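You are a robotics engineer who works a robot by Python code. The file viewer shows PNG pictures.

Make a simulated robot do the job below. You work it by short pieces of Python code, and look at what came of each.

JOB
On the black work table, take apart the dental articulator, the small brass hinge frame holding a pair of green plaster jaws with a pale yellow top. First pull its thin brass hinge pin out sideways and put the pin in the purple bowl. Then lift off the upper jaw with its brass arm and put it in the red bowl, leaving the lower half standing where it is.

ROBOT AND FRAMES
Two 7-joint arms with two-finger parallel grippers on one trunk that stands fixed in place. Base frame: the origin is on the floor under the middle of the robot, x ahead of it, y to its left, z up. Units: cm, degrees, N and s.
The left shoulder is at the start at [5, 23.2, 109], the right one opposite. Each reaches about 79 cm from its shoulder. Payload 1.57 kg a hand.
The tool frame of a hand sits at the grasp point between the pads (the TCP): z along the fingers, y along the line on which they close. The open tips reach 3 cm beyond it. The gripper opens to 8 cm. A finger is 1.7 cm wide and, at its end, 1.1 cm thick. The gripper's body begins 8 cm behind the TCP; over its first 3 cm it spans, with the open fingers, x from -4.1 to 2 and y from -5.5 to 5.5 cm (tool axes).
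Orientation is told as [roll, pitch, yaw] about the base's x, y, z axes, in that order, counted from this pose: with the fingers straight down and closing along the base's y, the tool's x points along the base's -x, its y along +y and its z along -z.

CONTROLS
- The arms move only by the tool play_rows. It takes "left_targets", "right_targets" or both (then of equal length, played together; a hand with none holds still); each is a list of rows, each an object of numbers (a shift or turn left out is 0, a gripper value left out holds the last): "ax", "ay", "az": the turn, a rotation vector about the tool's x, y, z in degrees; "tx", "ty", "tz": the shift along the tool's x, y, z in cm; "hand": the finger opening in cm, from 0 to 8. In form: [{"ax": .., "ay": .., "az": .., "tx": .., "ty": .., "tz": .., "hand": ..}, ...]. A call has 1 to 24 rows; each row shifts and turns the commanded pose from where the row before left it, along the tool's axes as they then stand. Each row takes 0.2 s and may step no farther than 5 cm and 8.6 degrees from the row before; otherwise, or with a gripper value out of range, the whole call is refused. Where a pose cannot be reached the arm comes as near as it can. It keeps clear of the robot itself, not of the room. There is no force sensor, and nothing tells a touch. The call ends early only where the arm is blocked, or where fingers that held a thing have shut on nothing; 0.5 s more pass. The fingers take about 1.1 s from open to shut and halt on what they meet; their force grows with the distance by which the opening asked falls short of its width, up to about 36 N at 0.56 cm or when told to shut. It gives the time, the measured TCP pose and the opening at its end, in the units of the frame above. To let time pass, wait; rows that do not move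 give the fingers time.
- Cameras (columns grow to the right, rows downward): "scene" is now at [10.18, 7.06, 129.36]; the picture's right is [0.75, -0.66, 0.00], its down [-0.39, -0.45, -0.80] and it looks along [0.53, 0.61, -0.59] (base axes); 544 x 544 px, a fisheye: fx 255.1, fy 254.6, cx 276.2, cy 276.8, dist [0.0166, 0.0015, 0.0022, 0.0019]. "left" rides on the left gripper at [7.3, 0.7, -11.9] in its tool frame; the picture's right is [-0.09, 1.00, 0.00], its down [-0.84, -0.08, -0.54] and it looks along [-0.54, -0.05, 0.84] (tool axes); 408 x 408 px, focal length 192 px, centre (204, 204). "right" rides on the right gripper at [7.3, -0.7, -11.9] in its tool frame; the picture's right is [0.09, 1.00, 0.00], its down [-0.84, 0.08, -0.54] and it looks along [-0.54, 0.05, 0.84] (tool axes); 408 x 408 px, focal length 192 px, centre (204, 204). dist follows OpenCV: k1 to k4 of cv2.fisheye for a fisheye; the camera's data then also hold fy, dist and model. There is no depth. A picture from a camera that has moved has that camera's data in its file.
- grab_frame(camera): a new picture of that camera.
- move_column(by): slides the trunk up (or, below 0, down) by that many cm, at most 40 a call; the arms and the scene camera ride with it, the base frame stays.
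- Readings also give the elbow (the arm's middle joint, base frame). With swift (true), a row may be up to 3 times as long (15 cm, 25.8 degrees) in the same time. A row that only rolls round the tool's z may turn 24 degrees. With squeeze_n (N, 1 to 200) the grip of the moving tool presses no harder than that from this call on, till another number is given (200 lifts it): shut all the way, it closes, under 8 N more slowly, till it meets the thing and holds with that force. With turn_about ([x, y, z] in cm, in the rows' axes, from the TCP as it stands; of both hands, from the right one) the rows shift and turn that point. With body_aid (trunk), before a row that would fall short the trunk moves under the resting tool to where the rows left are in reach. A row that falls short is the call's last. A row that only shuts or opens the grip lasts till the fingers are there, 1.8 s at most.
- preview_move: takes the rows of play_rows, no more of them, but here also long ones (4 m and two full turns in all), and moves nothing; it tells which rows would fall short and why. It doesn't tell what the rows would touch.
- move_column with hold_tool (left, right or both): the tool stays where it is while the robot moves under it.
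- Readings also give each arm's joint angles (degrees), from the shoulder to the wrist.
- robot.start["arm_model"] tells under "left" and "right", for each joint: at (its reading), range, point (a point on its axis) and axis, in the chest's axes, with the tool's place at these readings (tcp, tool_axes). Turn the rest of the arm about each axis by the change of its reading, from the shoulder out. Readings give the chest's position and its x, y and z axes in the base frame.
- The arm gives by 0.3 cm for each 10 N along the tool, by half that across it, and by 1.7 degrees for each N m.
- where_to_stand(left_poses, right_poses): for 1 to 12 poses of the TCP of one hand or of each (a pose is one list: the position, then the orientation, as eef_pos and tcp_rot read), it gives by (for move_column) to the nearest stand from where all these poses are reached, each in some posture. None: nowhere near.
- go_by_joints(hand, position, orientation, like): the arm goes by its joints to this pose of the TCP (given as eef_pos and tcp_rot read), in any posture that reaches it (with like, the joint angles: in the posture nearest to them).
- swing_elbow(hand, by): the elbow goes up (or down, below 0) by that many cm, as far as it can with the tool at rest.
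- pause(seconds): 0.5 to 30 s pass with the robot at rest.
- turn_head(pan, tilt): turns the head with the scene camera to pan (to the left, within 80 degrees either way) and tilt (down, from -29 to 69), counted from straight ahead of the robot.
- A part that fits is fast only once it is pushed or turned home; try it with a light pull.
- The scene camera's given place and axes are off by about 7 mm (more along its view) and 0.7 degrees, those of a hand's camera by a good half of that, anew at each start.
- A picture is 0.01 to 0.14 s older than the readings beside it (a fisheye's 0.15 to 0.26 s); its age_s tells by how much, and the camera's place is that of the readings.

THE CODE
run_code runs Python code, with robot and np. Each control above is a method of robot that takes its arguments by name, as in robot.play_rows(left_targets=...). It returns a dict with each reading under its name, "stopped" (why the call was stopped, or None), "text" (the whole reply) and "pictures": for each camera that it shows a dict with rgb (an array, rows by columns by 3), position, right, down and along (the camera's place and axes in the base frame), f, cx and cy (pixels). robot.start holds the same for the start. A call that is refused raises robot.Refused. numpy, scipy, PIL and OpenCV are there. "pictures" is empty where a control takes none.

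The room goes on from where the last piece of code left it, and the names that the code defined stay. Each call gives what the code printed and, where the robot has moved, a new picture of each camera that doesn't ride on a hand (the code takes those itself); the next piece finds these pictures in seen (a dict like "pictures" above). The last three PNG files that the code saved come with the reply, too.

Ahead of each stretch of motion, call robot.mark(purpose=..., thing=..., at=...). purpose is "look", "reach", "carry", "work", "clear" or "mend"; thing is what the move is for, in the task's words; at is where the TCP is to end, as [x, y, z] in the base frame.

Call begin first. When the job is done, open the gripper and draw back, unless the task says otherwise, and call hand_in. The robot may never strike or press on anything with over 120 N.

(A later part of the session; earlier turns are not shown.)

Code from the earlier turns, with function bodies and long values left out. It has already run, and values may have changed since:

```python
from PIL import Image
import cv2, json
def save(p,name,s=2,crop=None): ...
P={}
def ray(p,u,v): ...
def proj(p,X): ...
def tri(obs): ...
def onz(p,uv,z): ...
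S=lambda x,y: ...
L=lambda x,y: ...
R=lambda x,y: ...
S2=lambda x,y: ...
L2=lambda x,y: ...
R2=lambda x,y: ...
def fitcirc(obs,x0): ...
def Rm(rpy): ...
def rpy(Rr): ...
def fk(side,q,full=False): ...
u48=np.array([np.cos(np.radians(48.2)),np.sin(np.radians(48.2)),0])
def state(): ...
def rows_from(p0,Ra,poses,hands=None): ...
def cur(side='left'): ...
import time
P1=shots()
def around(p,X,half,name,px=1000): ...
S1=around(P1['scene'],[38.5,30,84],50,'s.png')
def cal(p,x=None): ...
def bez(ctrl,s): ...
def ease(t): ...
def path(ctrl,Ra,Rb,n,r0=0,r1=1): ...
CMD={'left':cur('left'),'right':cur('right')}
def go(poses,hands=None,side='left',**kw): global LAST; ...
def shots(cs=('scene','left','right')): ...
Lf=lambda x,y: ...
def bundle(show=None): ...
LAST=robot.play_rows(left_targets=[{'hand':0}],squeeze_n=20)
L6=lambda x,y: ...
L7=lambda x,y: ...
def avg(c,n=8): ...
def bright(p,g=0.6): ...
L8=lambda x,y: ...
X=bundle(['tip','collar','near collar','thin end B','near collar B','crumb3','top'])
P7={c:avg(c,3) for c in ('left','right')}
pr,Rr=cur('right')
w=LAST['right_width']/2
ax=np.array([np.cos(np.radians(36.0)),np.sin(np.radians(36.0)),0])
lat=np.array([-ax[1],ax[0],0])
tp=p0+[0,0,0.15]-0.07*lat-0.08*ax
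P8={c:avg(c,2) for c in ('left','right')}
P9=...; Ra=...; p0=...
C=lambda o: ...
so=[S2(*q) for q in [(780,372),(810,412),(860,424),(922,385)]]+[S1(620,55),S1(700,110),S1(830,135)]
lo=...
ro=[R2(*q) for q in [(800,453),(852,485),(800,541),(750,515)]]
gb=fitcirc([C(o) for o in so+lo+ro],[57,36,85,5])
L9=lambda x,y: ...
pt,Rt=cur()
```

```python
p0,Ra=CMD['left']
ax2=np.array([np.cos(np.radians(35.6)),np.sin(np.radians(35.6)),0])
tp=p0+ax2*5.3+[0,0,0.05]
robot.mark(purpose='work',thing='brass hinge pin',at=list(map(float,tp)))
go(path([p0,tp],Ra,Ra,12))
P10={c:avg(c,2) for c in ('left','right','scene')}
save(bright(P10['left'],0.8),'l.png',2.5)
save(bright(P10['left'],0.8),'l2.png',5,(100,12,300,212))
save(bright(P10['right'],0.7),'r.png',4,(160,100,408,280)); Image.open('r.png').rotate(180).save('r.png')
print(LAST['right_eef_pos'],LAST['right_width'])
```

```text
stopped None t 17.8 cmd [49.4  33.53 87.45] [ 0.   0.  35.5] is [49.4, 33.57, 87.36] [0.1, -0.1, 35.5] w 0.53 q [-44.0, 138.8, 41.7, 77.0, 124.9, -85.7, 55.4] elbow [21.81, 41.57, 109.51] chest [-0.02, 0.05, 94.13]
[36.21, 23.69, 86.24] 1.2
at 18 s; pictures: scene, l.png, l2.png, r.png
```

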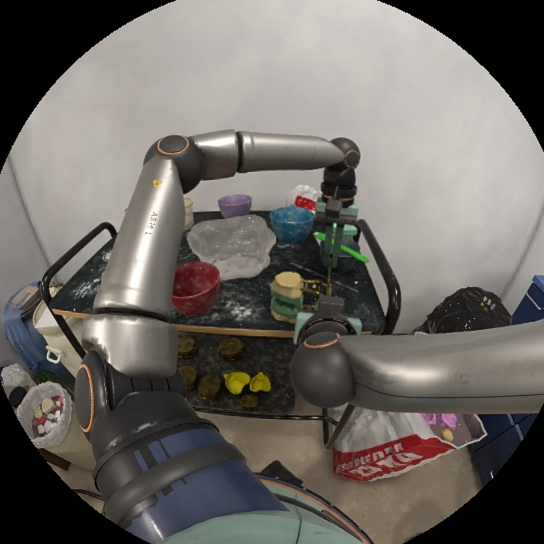

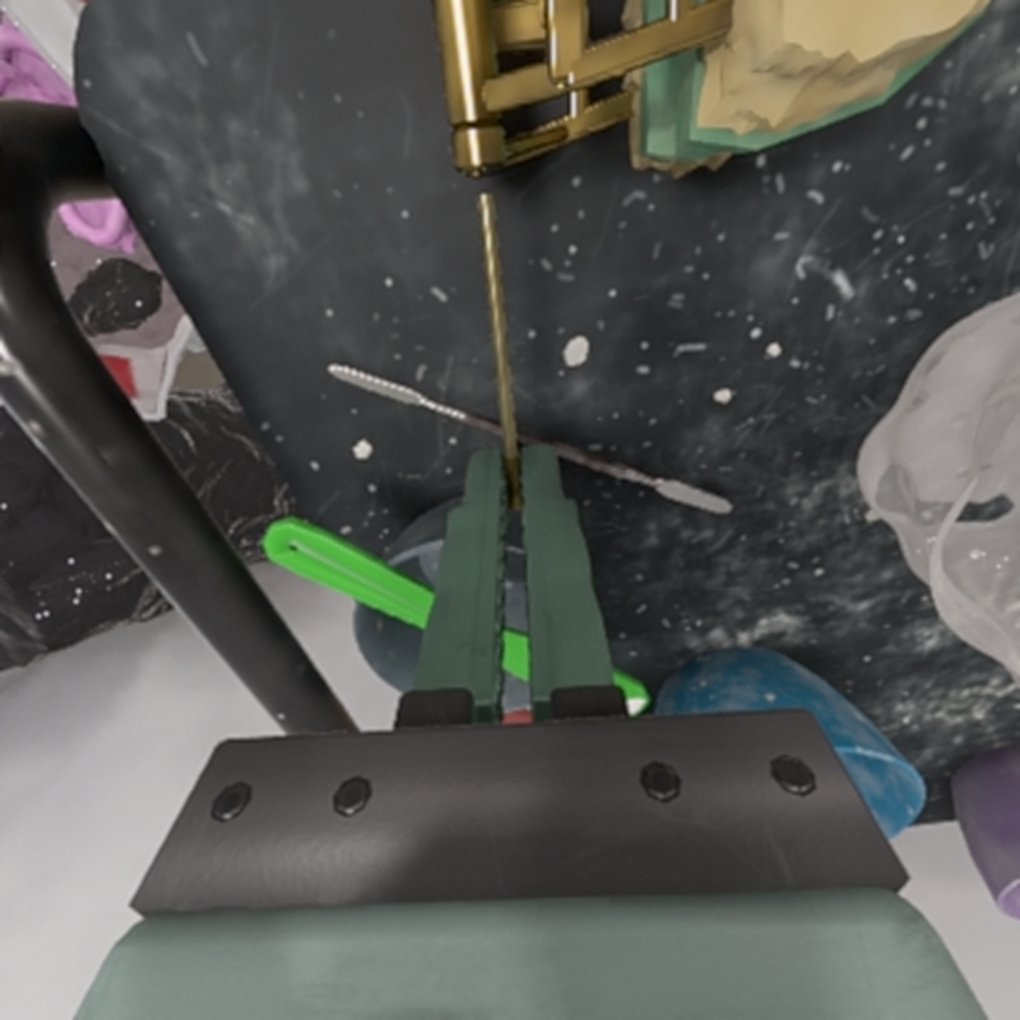

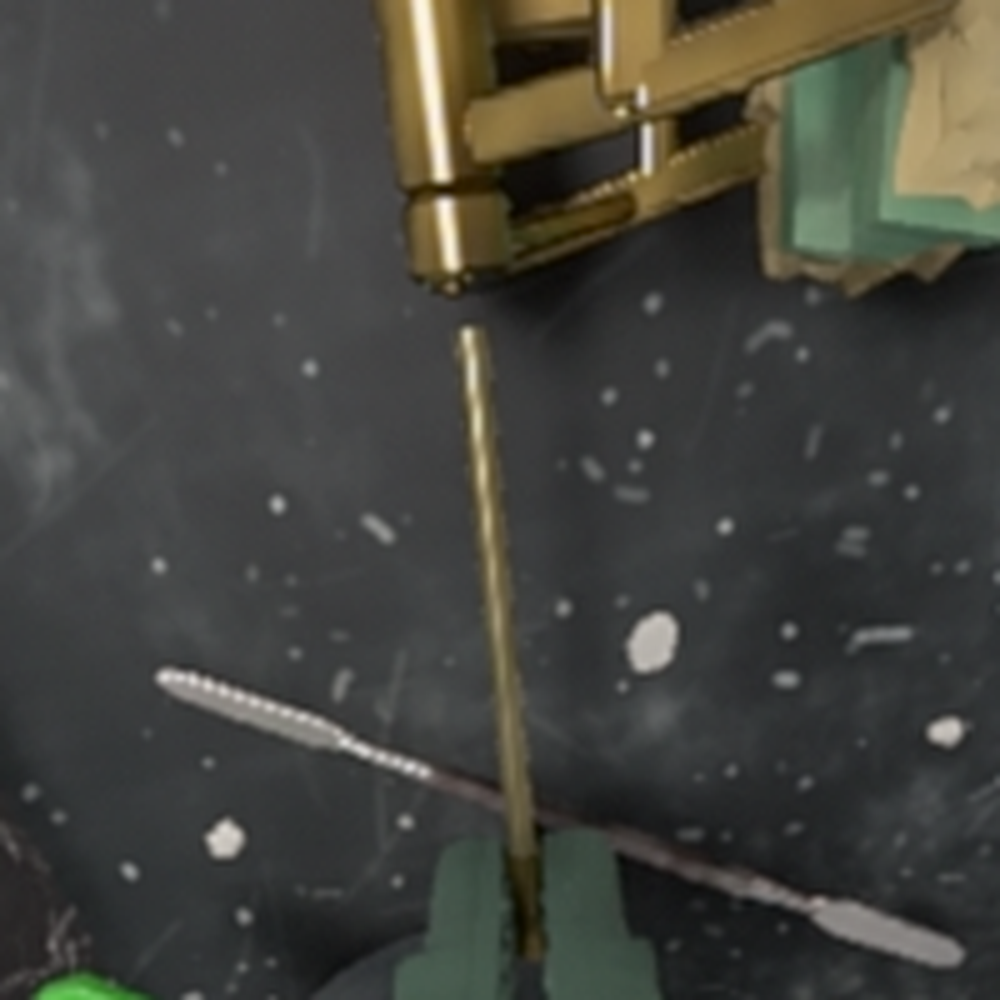

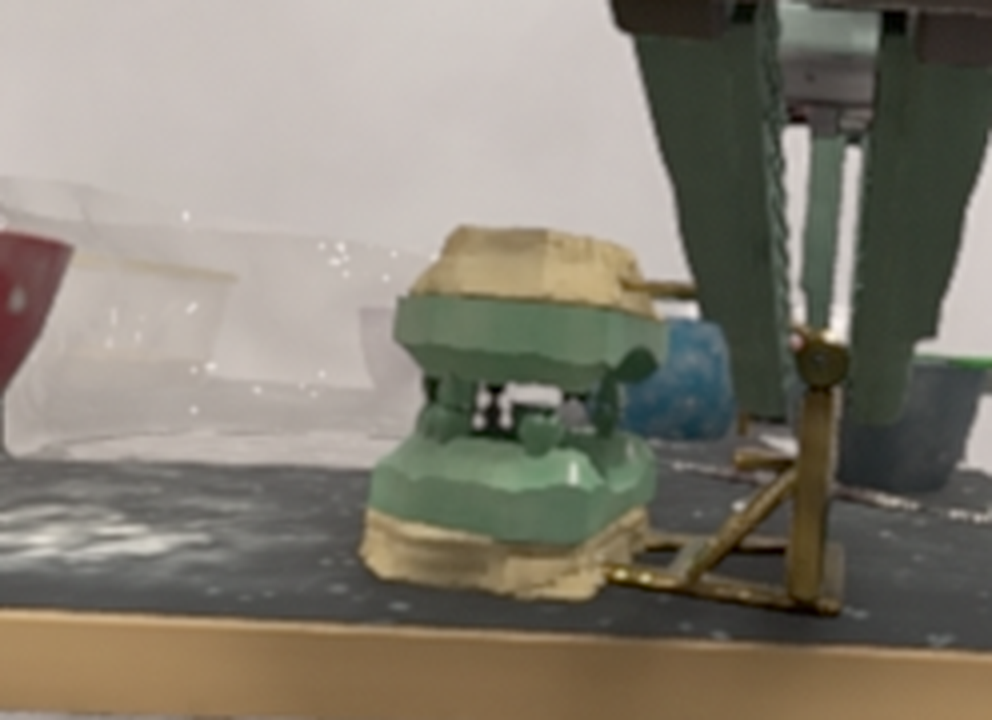

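```python
so=[(P['scene'],(212+x/16,220+y/16)) for x,y in [(172,305),(270,205),(450,170),(600,190),(668,270),(600,365),(420,400),(260,395)]]
lo=[(P['left'],(305+x/12,150+y/12)) for x,y in [(212,530),(280,375),(450,235),(640,190),(780,240),(820,350),(740,530),(590,640),(420,697),(270,660)]]
lo2=[Lf(921,870),Lf(945,845),Lf(1000,828),Lf(960,893)]
print('purple',fitcirc([C(o) for o in so+lo+lo2],[56,81,85,5]))
RR=lambda x,y:(cal(P10['right']),(408-x/4,280-y/4))
for nm,q in dict(tub0=(0,175),tub1=(180,205),tub2=(400,250),purple=(365,308),blue=(690,320),red=(60,243)).items():
    p,uv=RR(*q); o,d=ray(p,*uv); h=np.hypot(*d[:2]); print(nm,o,[ (o+d/h*k) for k in (30,45,60,70)])
so=[S2(*q) for q in [(240,528),(275,468),(350,447),(415,468),(438,520),(405,578),(335,602),(270,580)]]
lo=[L2(*q) for q in [(453,95),(470,160),(530,203),(590,180),(624,95),(610,25),(470,25)]]
print('red',fitcirc([C(o) for o in so+lo],[22,47,85,6]))
def ortho(p,z,name,x0=10,x1=80,y0=15,y1=95,s=11):
    xs=x1-np.arange((x1-x0)*s)/s; ys=y1-np.arange((y1-y0)*s)/s
    Xg,Yg=np.meshgrid(xs,ys,indexing='ij'); D=np.stack([Xg,Yg,np.full_like(Xg,z)],-1)-p['position']
    x,y,zz=D@p['right'],D@p['down'],D@p['along']
    if p.get('model')=='fisheye':
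        r=np.hypot(x,y); t=np.arctan2(r,zz); k=p['dist']; td=t*(1+k[0]*t**2+k[1]*t**4+k[2]*t**6+k[3]*t**8)
        u=p['cx']+p['f']*td*x/r; v=p['cy']+p['fy']*td*y/r
    else:
        zz=np.maximum(zz,1e-3); u=p['cx']+p['f']*x/zz; v=p['cy']+p['f']*y/zz
    im=cv2.remap(p['rgb'].astype(np.uint8),(u-.5).astype(np.float32),(v-.5).astype(np.float32),cv2.INTER_CUBIC)
    st=10 if x1-x0>30 else 2
    for gx in range(int(np.ceil(x0/st))*st,int(x1),st): cv2.line(im,(0,int((x1-gx)*s)),(im.shape[1],int((x1-gx)*s)),(0,255,255),1); cv2.putText(im,f'x{gx}',(2,int((x1-gx)*s)-3),0,.5,(0,255,255))
    for gy in range(int(np.ceil(y0/st))*st,int(y1),st): cv2.line(im,(int((y1-gy)*s),0),(int((y1-gy)*s),im.shape[0]),(0,255,255),1); cv2.putText(im,f'y{gy}',(int((y1-gy)*s)+2,12),0,.5,(0,255,255))
    Image.fromarray(im).save(name)
ortho(cal(P['left']),86.5,'o1.png'); ortho(cal(P1['left']),86.5,'o2.png')
save(P1['scene'],'s.png',6,(150,170,330,300))
```

```text
purple (array([55.13, 79.27, 86.28,  6.06]), np.float64(0.6260461021232526))
tub0 [25.11 14.76 85.22] [array([26.76, 44.72, 88.41]), array([27.59, 59.7 , 90.01]), array([28.42, 74.67, 91.6 ]), array([28.97, 84.66, 92.67])]
tub1 [25.11 14.76 85.22] [array([30.48, 44.28, 88.4 ]), array([33.17, 59.04, 89.98]), array([35.86, 73.79, 91.57]), array([37.65, 83.63, 92.63])]
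tub2 [25.11 14.76 85.22] [array([36.2 , 42.64, 87.98]), array([41.75, 56.57, 89.36]), array([47.29, 70.51, 90.74]), array([50.99, 79.8 , 91.66])]
purple [25.11 14.76 85.22] [array([35.46, 42.92, 85.88]), array([40.63, 57.  , 86.21]), array([45.81, 71.08, 86.54]), array([49.26, 80.47, 86.76])]
blue [25.11 14.76 85.22] [array([44.89, 37.32, 86.63]), array([54.79, 48.59, 87.33]), array([64.68, 59.87, 88.03]), array([71.27, 67.38, 88.49])]
red [25.11 14.76 85.22] [array([28.11, 44.61, 86.81]), array([29.6 , 59.54, 87.61]), array([31.1 , 74.46, 88.4 ]), array([32.1 , 84.41, 88.93])]
red (array([22.62, 46.82, 86.46,  6.07]), np.float64(0.3904207671432065))
at 18 s; pictures: o1.png, o2.png, s.png
```

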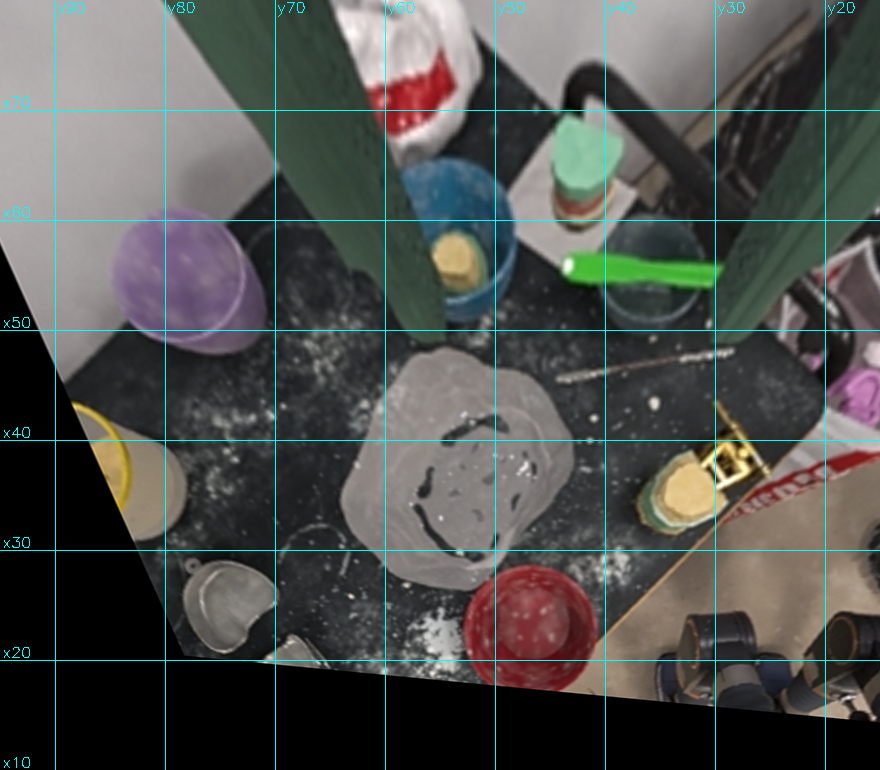

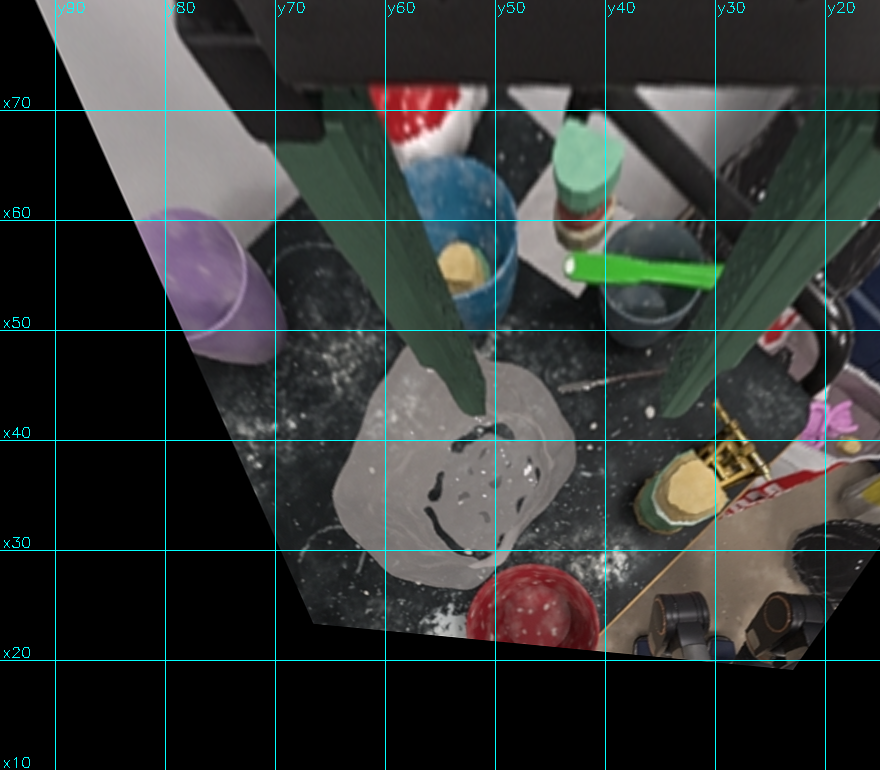

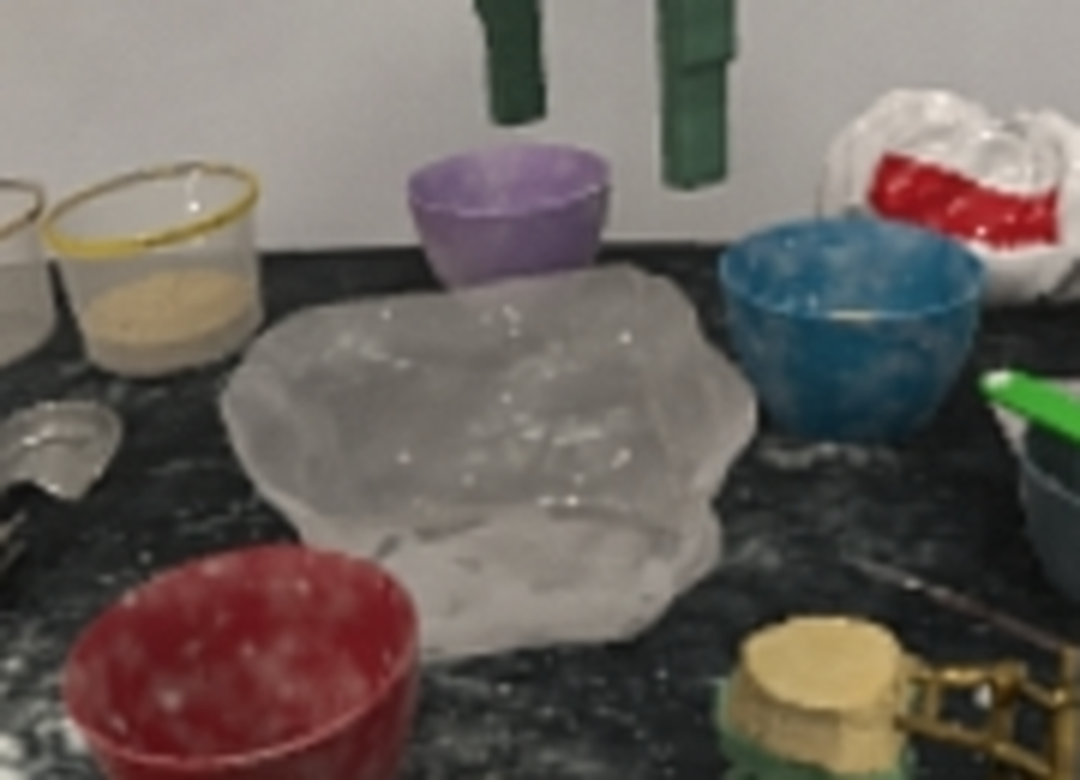

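```python
PB=np.array([55.13,79.27,86.28])
p0,Ra=CMD['left']; Rb=Rm([0,-60,48])
hov=np.array([PB[0],PB[1],95.5])-u48*0.6
n=22
ps=path([p0,p0+[0,0,13],[49.5,45,104],[52,72,101],hov],Ra,Rb,n,0.12,1.0)
for p,Rn in ps: print(p,'tip',p+Rn@[7.9,0,1.82],'cam',p+Rn@[7.3,0.7,-11.9],rpy(Rn)[1].round())
print(robot.preview_move(left_targets=rows_from(p0,Ra,ps+[(np.array([PB[0],PB[1],88.3]),Rb)]))['text'])
print(max(np.linalg.norm(b[0]-a[0]) for a,b in zip(ps,ps[1:])))
```

```text
[49.4  33.58 88.75] tip [42.96 28.99 86.93] cam [ 43.05  29.91 100.65] 0.0
[49.4  33.76 90.24] tip [42.97 29.17 88.42] cam [ 43.05  30.09 102.14] 0.0
[49.41 34.14 91.83] tip [43.   29.55 89.93] cam [ 42.97  30.38 103.66] -1.0
[49.43 34.8  93.45] tip [43.1  30.22 91.28] cam [ 42.72  30.73 105.02] -3.0
[49.46 35.8  95.02] tip [43.24 31.23 92.54] cam [ 42.44  31.36 106.27] -5.0
[49.52 37.18 96.49] tip [43.44 32.64 93.64] cam [ 42.15  32.33 107.33] -8.0
[49.62 38.99 97.8 ] tip [43.7  34.5  94.56] cam [ 41.87  33.69 108.16] -11.0
[49.75 41.23 98.91] tip [44.02 36.81 95.24] cam [ 41.63  35.46 108.71] -14.0
[49.92 43.89 99.78] tip [44.43 39.56 95.68] cam [ 41.44  37.64 108.97] -17.0
[ 50.14  46.93 100.41] tip [44.91 42.72 95.87] cam [ 41.32  40.19 108.91] -21.0
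[ 50.42  50.28 100.8 ] tip [45.47 46.22 95.82] cam [ 41.28  43.07 108.54] -25.0
[ 50.74  53.84 100.94] tip [46.11 49.95 95.54] cam [ 41.33  46.18 107.88] -29.0
[ 51.11  57.51 100.86] tip [46.81 53.81 95.06] cam [ 41.47  49.43 106.96] -33.0
[ 51.52  61.16 100.57] tip [47.56 57.68 94.41] cam [ 41.7   52.71 105.82] -36.0
[ 51.95  64.66 100.12] tip [48.34 61.41 93.63] cam [ 42.    55.88 104.51] -40.0
[52.41 67.91 99.54] tip [49.15 64.9  92.76] cam [ 42.37  58.84 103.08] -44.0
[52.86 70.82 98.87] tip [49.95 68.05 91.83] cam [ 42.79  61.51 101.59] -47.0
[53.31 73.3  98.15] tip [50.72 70.77 90.89] cam [ 43.24  63.79 100.09] -51.0
[53.73 75.32 97.41] tip [51.44 73.02 89.98] cam [43.69 65.67 98.65] -53.0
[54.11 76.9  96.7 ] tip [52.1  74.8  89.14] cam [44.13 67.13 97.31] -56.0
[54.45 78.04 96.06] tip [52.67 76.13 88.38] cam [44.53 68.19 96.12] -58.0
[54.73 78.82 95.5 ] tip [53.14 77.06 87.75] cam [44.87 68.92 95.13] -60.0
every row is in reach
3.6856503949113337
at 18 s; pictures: scene
```

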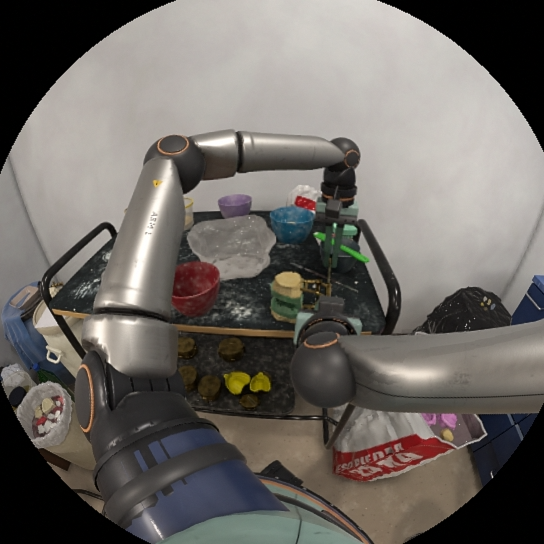

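```python
robot.mark(purpose='carry',thing='brass hinge pin',at=[55.1,79.3,88.8])
go(ps)
P11={c:avg(c,2) for c in ('left','right','scene')}
save(bright(P11['left'],0.8),'l.png',2.5)
save(P11['scene'],'s.png',6,(150,120,330,280))
save(bright(P11['right'],0.7),'r.png',4,(160,100,408,300)); Image.open('r.png').rotate(180).save('r.png')
print(LAST['right_eef_pos'],LAST['right_width'])
```

```text
stopped None t 22.7 cmd [54.73 78.82 95.5 ] [  0. -60.  48.] is [54.86, 78.96, 95.43] [0.0, -60.2, 48.1] w 0.53 q [-61.9, 126.0, 42.5, 20.0, 105.3, -38.0, 14.5] elbow [22.01, 46.54, 101.59] chest [-0.03, 0.05, 94.13]
[36.18, 23.66, 86.24] 1.2
at 23 s; pictures: scene, l.png, s.png, r.png
```

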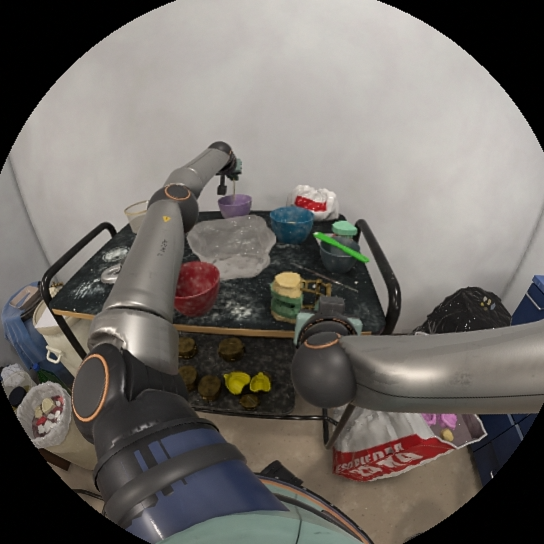

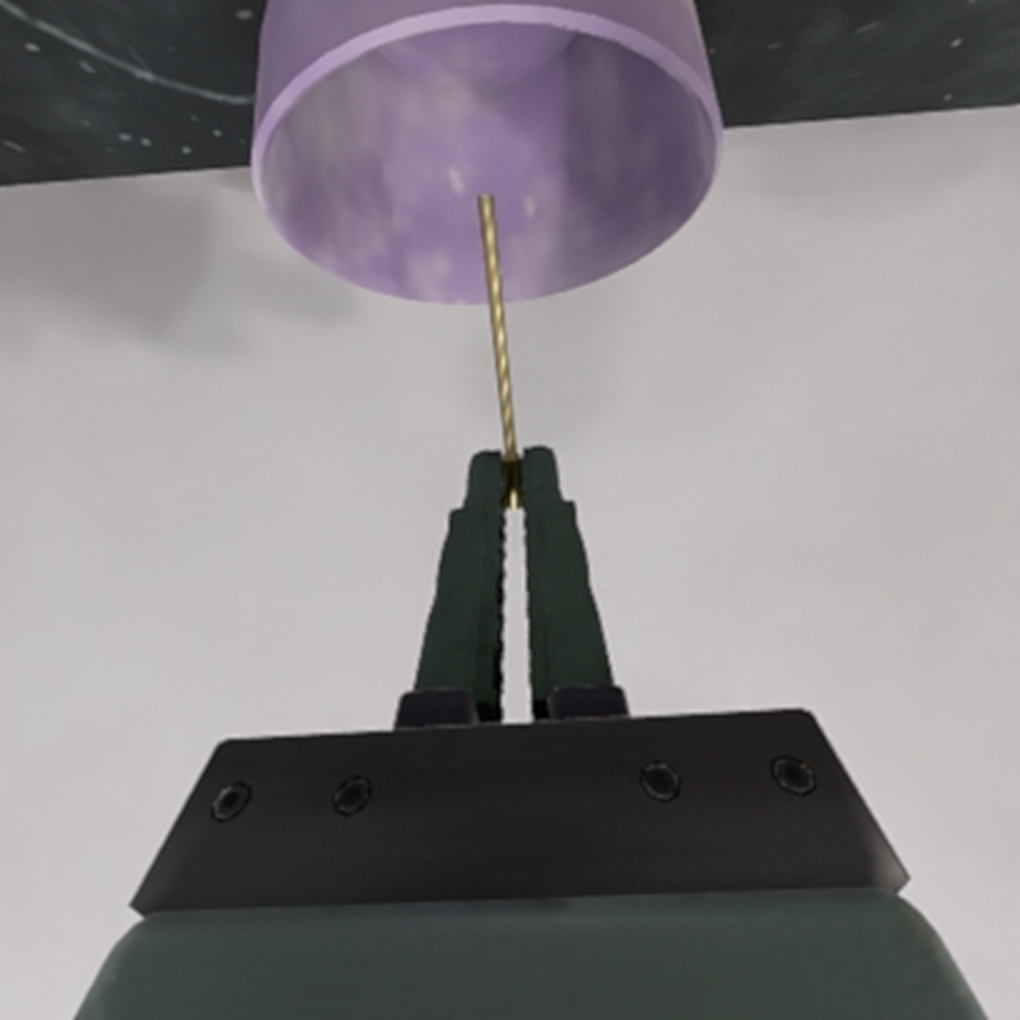

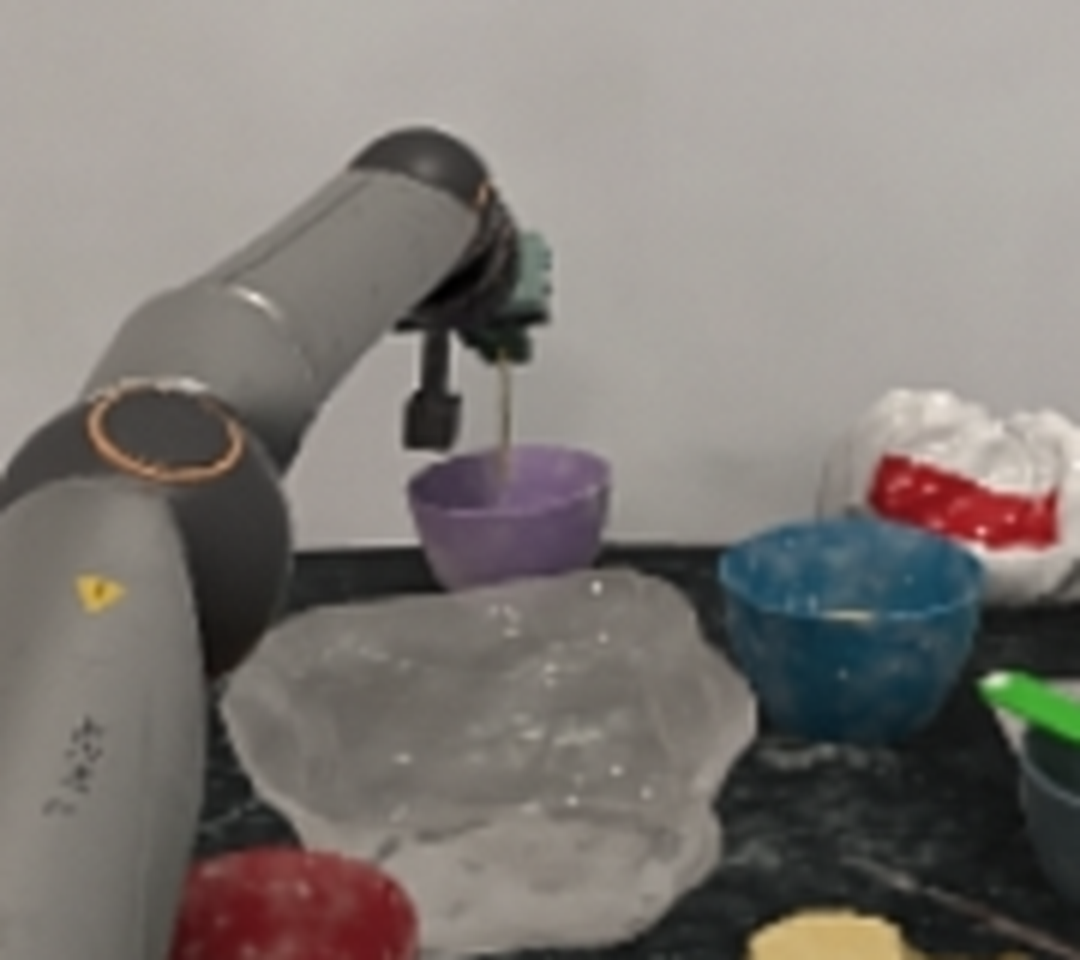

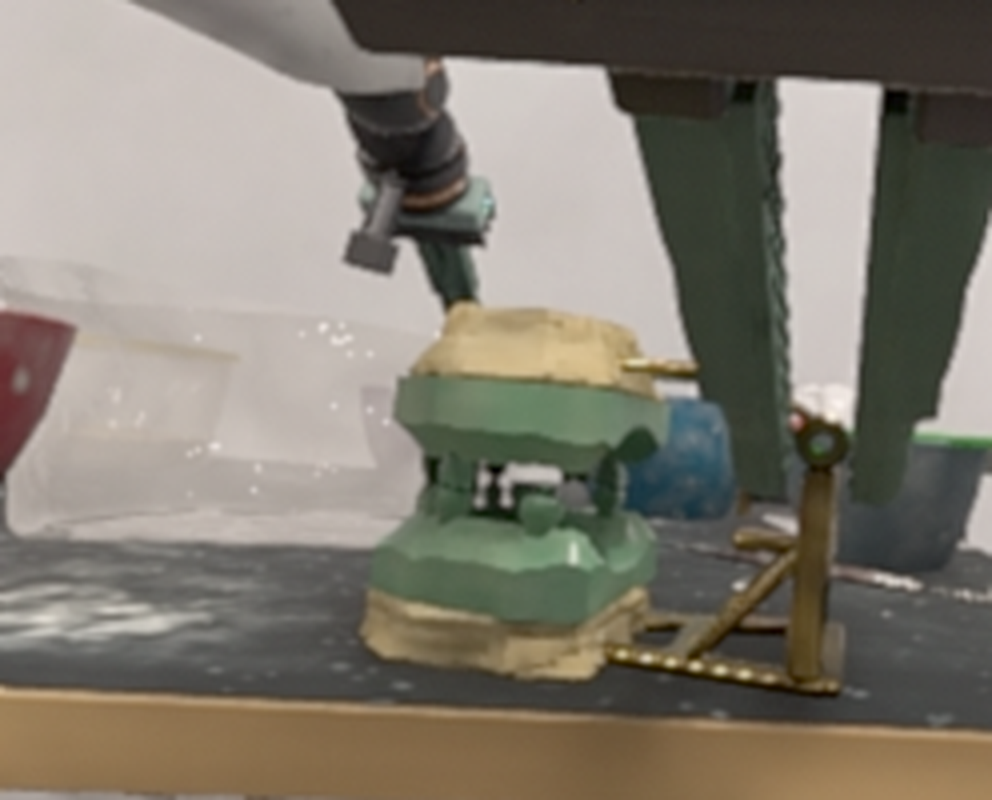

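```python
Lg=lambda x,y:(P11['left'],(x/2.5,y/2.5))
lo3=[Lg(*q) for q in [(252,165),(290,85),(400,20),(510,4),(620,25),(700,85),(722,145),(690,215),(600,280),(480,304),(360,285),(280,230)]]
lo=[(P['left'],(305+x/12,150+y/12)) for x,y in [(212,530),(280,375),(450,235),(640,190),(780,240),(820,350),(740,530),(590,640),(420,697),(270,660)]]
fit=fitcirc([C(o) for o in lo+lo2+lo3],[56,81,85,5]); print('purple',fit)
print('floor edge',[onz(*C(Lg(*q)),80.4) for q in [(385,55),(480,87),(570,45)]])
pt,Rt=cur(); o,d=ray(*C(Lg(486,196))); ot=Rt.T@(o-pt); dt=Rt.T@d; print('tip in tool',ot+dt*(1.85-ot[2])/dt[2])
```

```text
purple (array([55.23, 79.17, 86.42,  6.19]), np.float64(0.877347915664946))
floor edge [array([58.48, 78.25, 80.4 ]), array([57.45, 81.43, 80.4 ]), array([54.37, 82.62, 80.4 ])]
Traceback (most recent call last):
  File "code29", line 7, in <module>
    pt,Rt=cur(); o,d=ray(*C(Lg(486,196))); ot=Rt.T@(o-pt); dt=Rt.T@d; print('tip in tool',ot+dt*(1.85-ot[2])/dt[2])
                     ~~~^^^^^^^^^^^^^^^^^
TypeError: ray() missing 1 required positional argument: 'v'
at 23 s; pictures: none, as the robot has not moved
```

```python
p0,Ra=CMD['left']
tp=np.array([55.05,79.05,88.65])
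robot.mark(purpose='carry',thing='brass hinge pin',at=list(map(float,tp)))
ok=go(path([p0,tp],Ra,Ra,7))
if ok and np.linalg.norm(np.array(LAST['left_eef_pos'])-tp)<0.9:
    robot.mark(purpose='clear',thing='brass hinge pin',at=list(map(float,tp)))
    LAST=robot.play_rows(left_targets=[{'hand':2.5}]); print(LAST['left_width'])
time.sleep(0.5)
P12={c:avg(c,2) for c in ('left','right','scene')}
save(bright(P12['left'],0.8),'l.png',2.5)
save(P12['scene'],'s.png',6,(170,150,350,330))
```

```text
stopped None t 24.5 cmd [55.05 79.05 88.65] [  0. -60.  48.] is [55.11, 78.94, 88.6] [-0.1, -60.1, 48.0] w 0.53 q [-64.8, 121.5, 37.5, 30.3, 99.6, -29.1, 27.0] elbow [20.79, 47.72, 99.52] chest [-0.03, 0.05, 94.13]
2.54
at 25 s; pictures: scene, l.png, s.png
```

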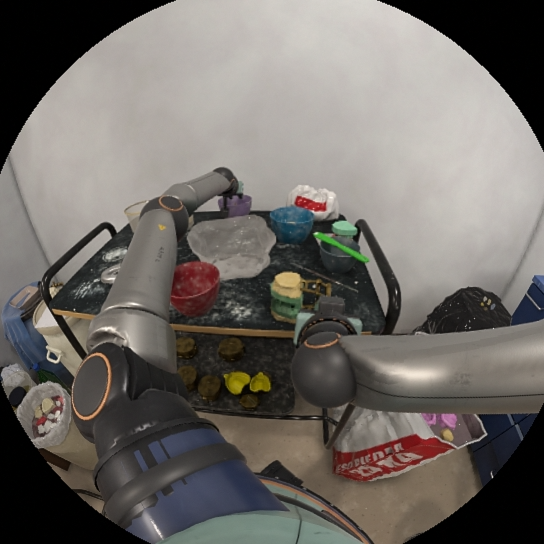

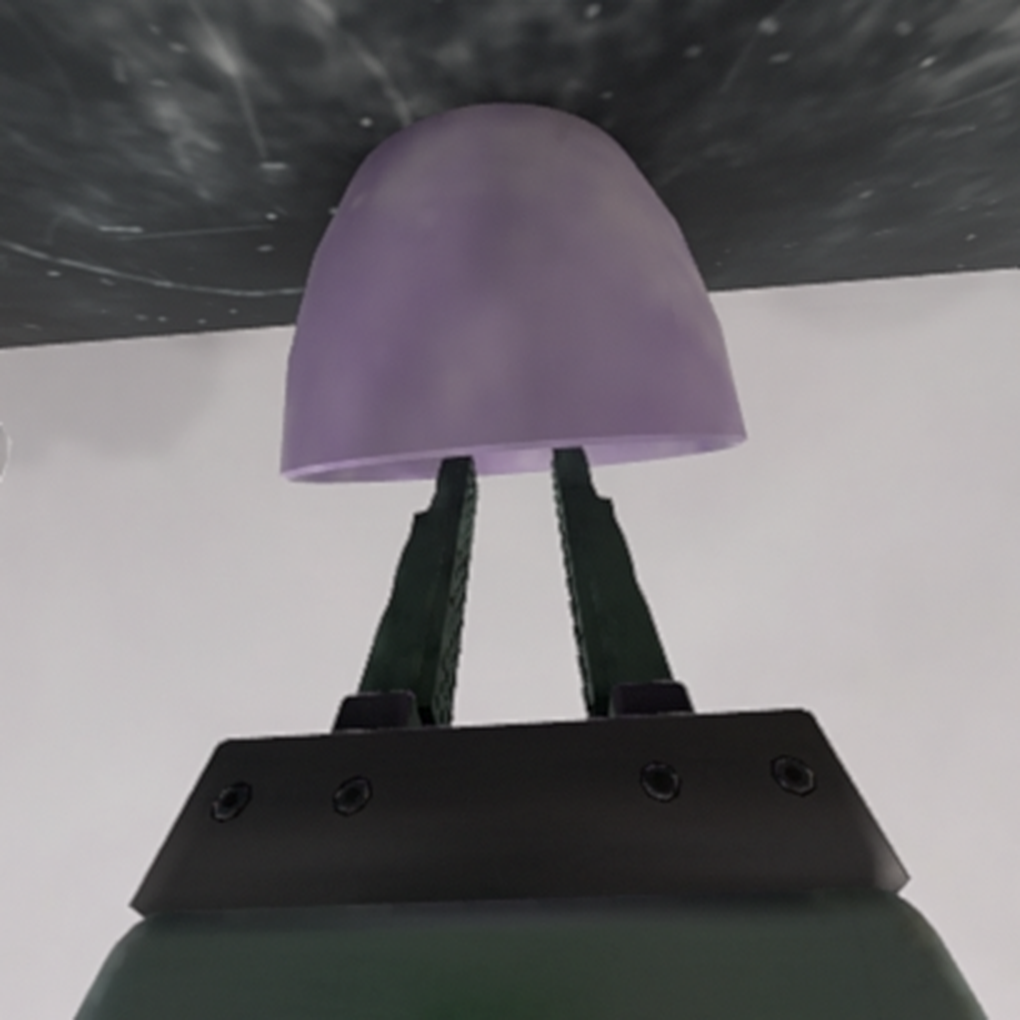

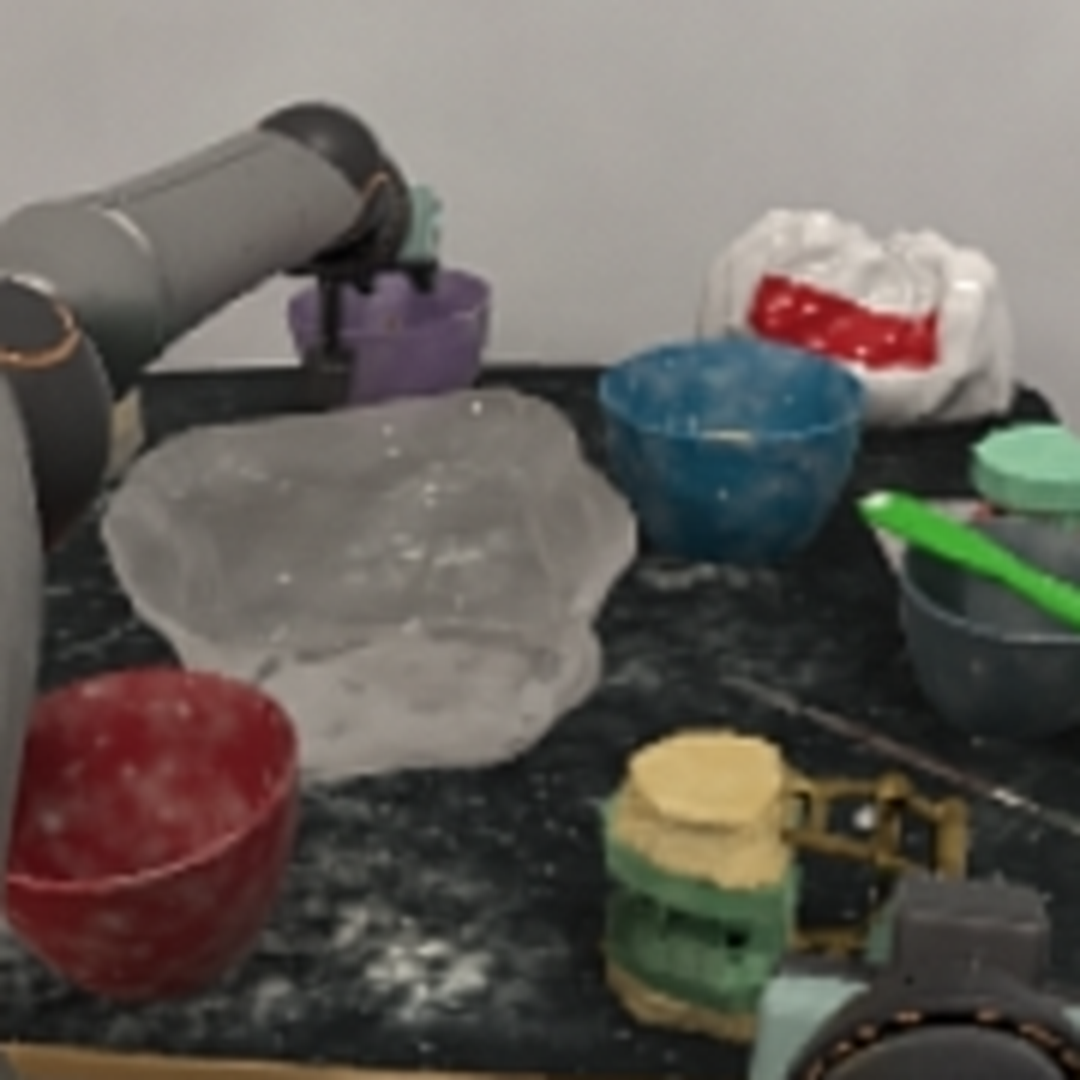

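```python
def ortho2(p,z,O,ang,name,s0=-3,s1=8,l0=-2,l1=13,s=66):
    e1=np.array([np.cos(np.radians(ang)),np.sin(np.radians(ang)),0]); e2=np.array([-e1[1],e1[0],0])
    ss=s0+np.arange((s1-s0)*s)/s; ll=l0+np.arange((l1-l0)*s)/s
    Sg,Lg_=np.meshgrid(ss,ll,indexing='ij'); D=np.array([O[0],O[1],z])+Sg[...,None]*e1+Lg_[...,None]*e2-p['position']
    x,y,zz=D@p['right'],D@p['down'],np.maximum(D@p['along'],1e-3); u=p['cx']+p['f']*x/zz; v=p['cy']+p['f']*y/zz
    im=cv2.remap(p['rgb'].astype(np.uint8),(u-.5).astype(np.float32),(v-.5).astype(np.float32),cv2.INTER_CUBIC)
    for g in range(s0,s1): cv2.line(im,(0,(g-s0)*s),(im.shape[1],(g-s0)*s),(0,200,200),1); cv2.putText(im,f's{g}',(2,(g-s0)*s-3),0,.5,(0,255,255))
    for g in range(l0,l1): cv2.line(im,((g-l0)*s,0),((g-l0)*s,im.shape[0]),(0,200,200),1); cv2.putText(im,f'l{g}',((g-l0)*s+2,12),0,.5,(0,255,255))
    Image.fromarray(im).save(name)
ortho2(cal(P1['left']),85.9,X['near collar'],35.4,'o1.png')
ortho2(cal(P9['left']),85.9,[38.24,25.3],35.9,'o2.png')
ortho2(cal(P9['left']),87.85,[38.24,25.3],35.9,'o3.png')
O=np.array([38.24,25.3,0])
for nm,q in dict(top_front=(457,306),top_mid=(550,312),top_back=(625,328),green_top=(540,386),green_bot=(540,442),gum=(545,465),front_top=(398,378),front_bot=(395,418),back=(668,405),screw=(743,512),tongue=(745,533)).items():
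    o,d=ray(cal(P11['right']),408-q[0]/4,300-q[1]/4)
    out=[]
    for s_ in (-0.8,2.5):
        Y=o+d*(s_-(o-O)@ax)/(d@ax); out.append((round((Y-O)@lat,2),round(Y[2],2)))
    print(nm,np.array(out).ravel())
```

```text
top_front [ 8.15 87.61  9.99 88.1 ]
top_mid [ 6.07 87.64  7.49 88.13]
top_back [ 4.39 87.43  5.46 87.87]
green_top [ 6.09 86.03  7.52 86.19]
green_bot [ 5.95 84.84  7.35 84.76]
gum [ 5.78 84.37  7.14 84.18]
front_top [ 9.25 85.94 11.33 86.08]
front_bot [ 9.2  85.07 11.27 85.03]
back [ 3.28 85.86  4.13 85.98]
screw [ 1.47 83.78  1.95 83.47]
tongue [ 1.39 83.35  1.85 82.96]
at 25 s; pictures: o1.png, o2.png, o3.png
```

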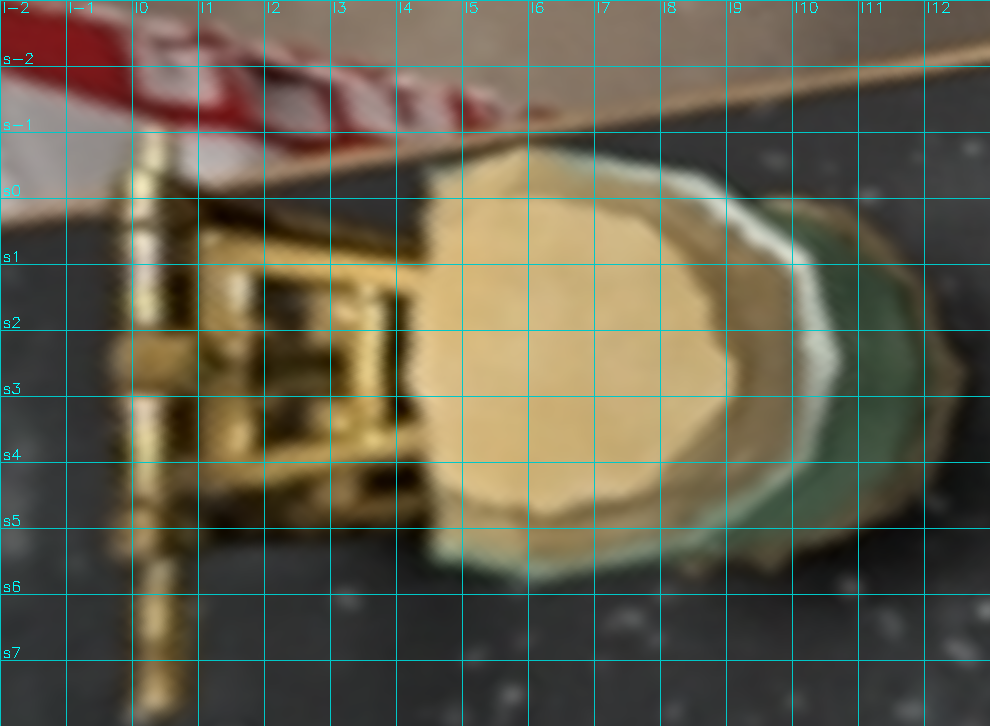

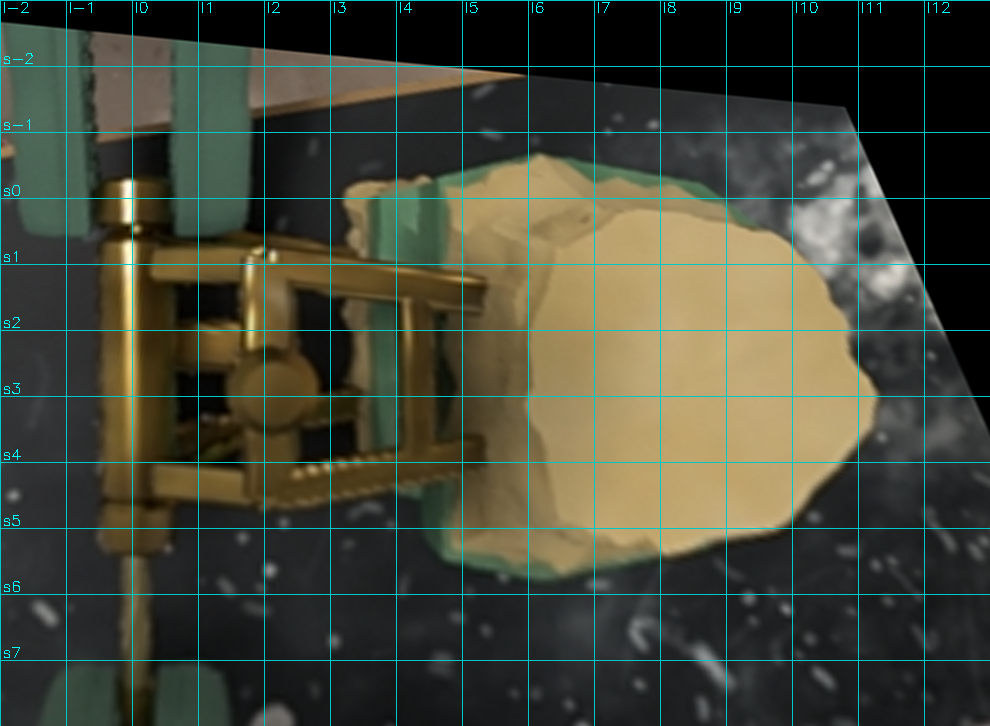

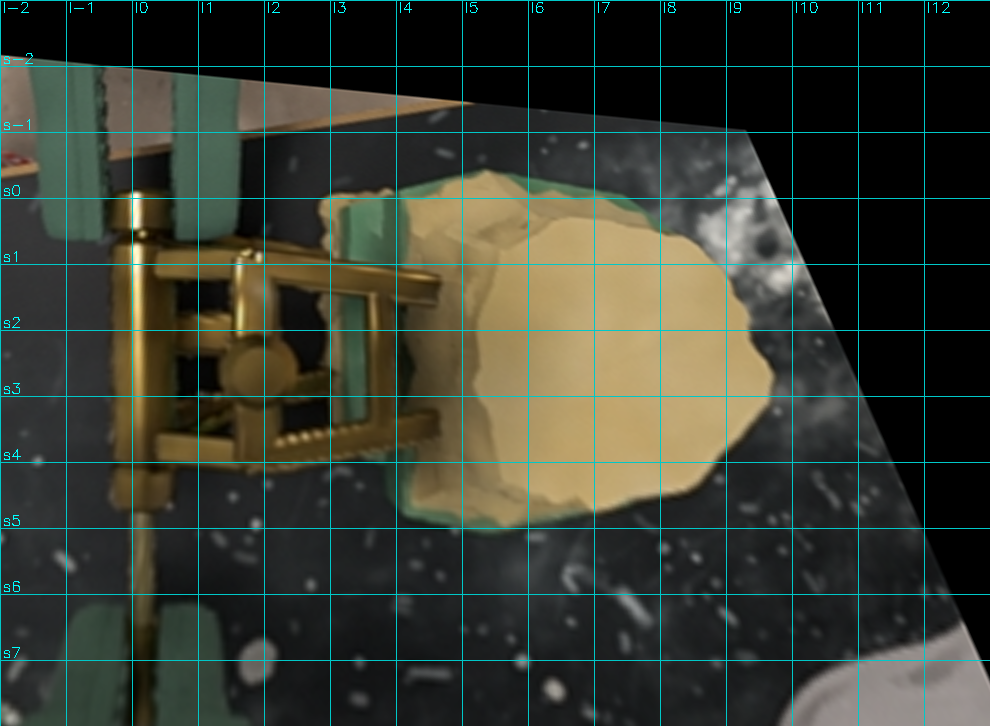

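```python
def sil(p,uv,c):
    o,d=ray(p,*uv); t=((np.array(c)-o[:2])@d[:2])/(d[:2]@d[:2]); Y=o+t*d; return np.array([np.linalg.norm(Y[:2]-c),Y[2]])
for q in [(280,470),(290,355),(310,270),(335,210),(365,160),(420,120),(747,437),(722,330),(700,270),(670,205),(630,150),(580,118)]:
    print(sil(cal(P12['left']),(q[0]/2.5,q[1]/2.5),[55.2,79.2]))
for q in [(75,325),(52,410),(20,470),(3,500)]: print('red',sil(cal(P11['right']),(408-q[0]/4,300-q[1]/4),[22.62,46.82]))
fl=np.array([onz(*C(L2(*q)),80.4) for q in [(492,110),(535,57),(580,110),(535,172)]]); print(fl,np.linalg.norm(fl[:,:2]-[22.62,46.82],axis=1))
JC=O+2.52*ax+6.25*lat+[0,0,85.42]
Rj=Rm([0,28,-54.1]); gp=JC-Rj[:,2]*2.1; pre=gp-Rj[:,2]*5.5; print(JC,gp,pre)
p0,Ra=CMD['left']
way=[([53,76,98],Rm([0,-52,43])),([45,55,102],Rm([0,-15,0])),(pre,Rj),(gp,Rj),(gp+[0,0,8],Rj),([22.4,47.1,95],Rm([0,-4,-54.1])),([22.4,47.1,85.8],Rm([0,-4,-54.1]))]
print(robot.preview_move(left_targets=rows_from(p0,Ra,way))['text'])
```

```text
[ 6.25 86.73]
[ 5.78 83.89]
[ 5.12 81.63]
[ 4.36 79.9 ]
[ 3.47 78.35]
[ 1.86 76.97]
[ 6.24 86.86]
[ 5.85 84.2 ]
[ 5.44 82.59]
[ 4.84 80.71]
[ 3.94 78.88]
[ 2.68 77.51]
red [ 5.93 86.9 ]
red [ 5.75 84.35]
red [ 5.31 82.58]
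red [ 5.08 81.71]
[[21.86 43.42 80.4 ]
 [19.01 47.1  80.4 ]
 [22.54 50.51 80.4 ]
 [26.29 46.61 80.4 ]] [3.49 3.62 3.69 3.68]
[36.61 31.84 85.42] [37.18 31.04 87.27] [38.7  28.95 92.13]
every row is in reach
at 25 s; pictures: scene
```

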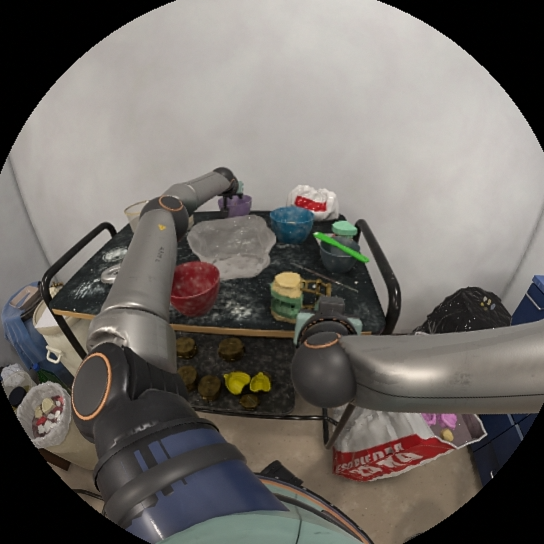

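```python
p0,Ra=CMD['left']
mid=np.array([52.0,72.5,99.5]); Rmid=Rm([0,-40,36])
robot.mark(purpose='clear',thing='brass hinge pin',at=list(map(float,mid)))
n=8
ok=go(path([p0,p0+[-0.6,-0.8,8],mid],Ra,Rmid,n,0.2,1.0),[min(8,2.5+0.8*i) for i in range(n)])
P13={c:avg(c,1) for c in ('left',)}
save(bright(P13['left'],0.8),'l.png',2.5)
around(P13['left'],[55.2,79.2,84],62,'l2.png',992)
```

```text
NOT MOVED left hand would fall short: row 6 (row 6: the arm is stretched; short by 1.8 cm and 4.0 degrees; the last pose is in reach with the trunk moved by 5.0 cm; with body_aid the robot looks for a place from which the rows are in reach)
l2.png origin 138 78 scale 8.0
at 25 s; pictures: scene, l.png, l2.png
```

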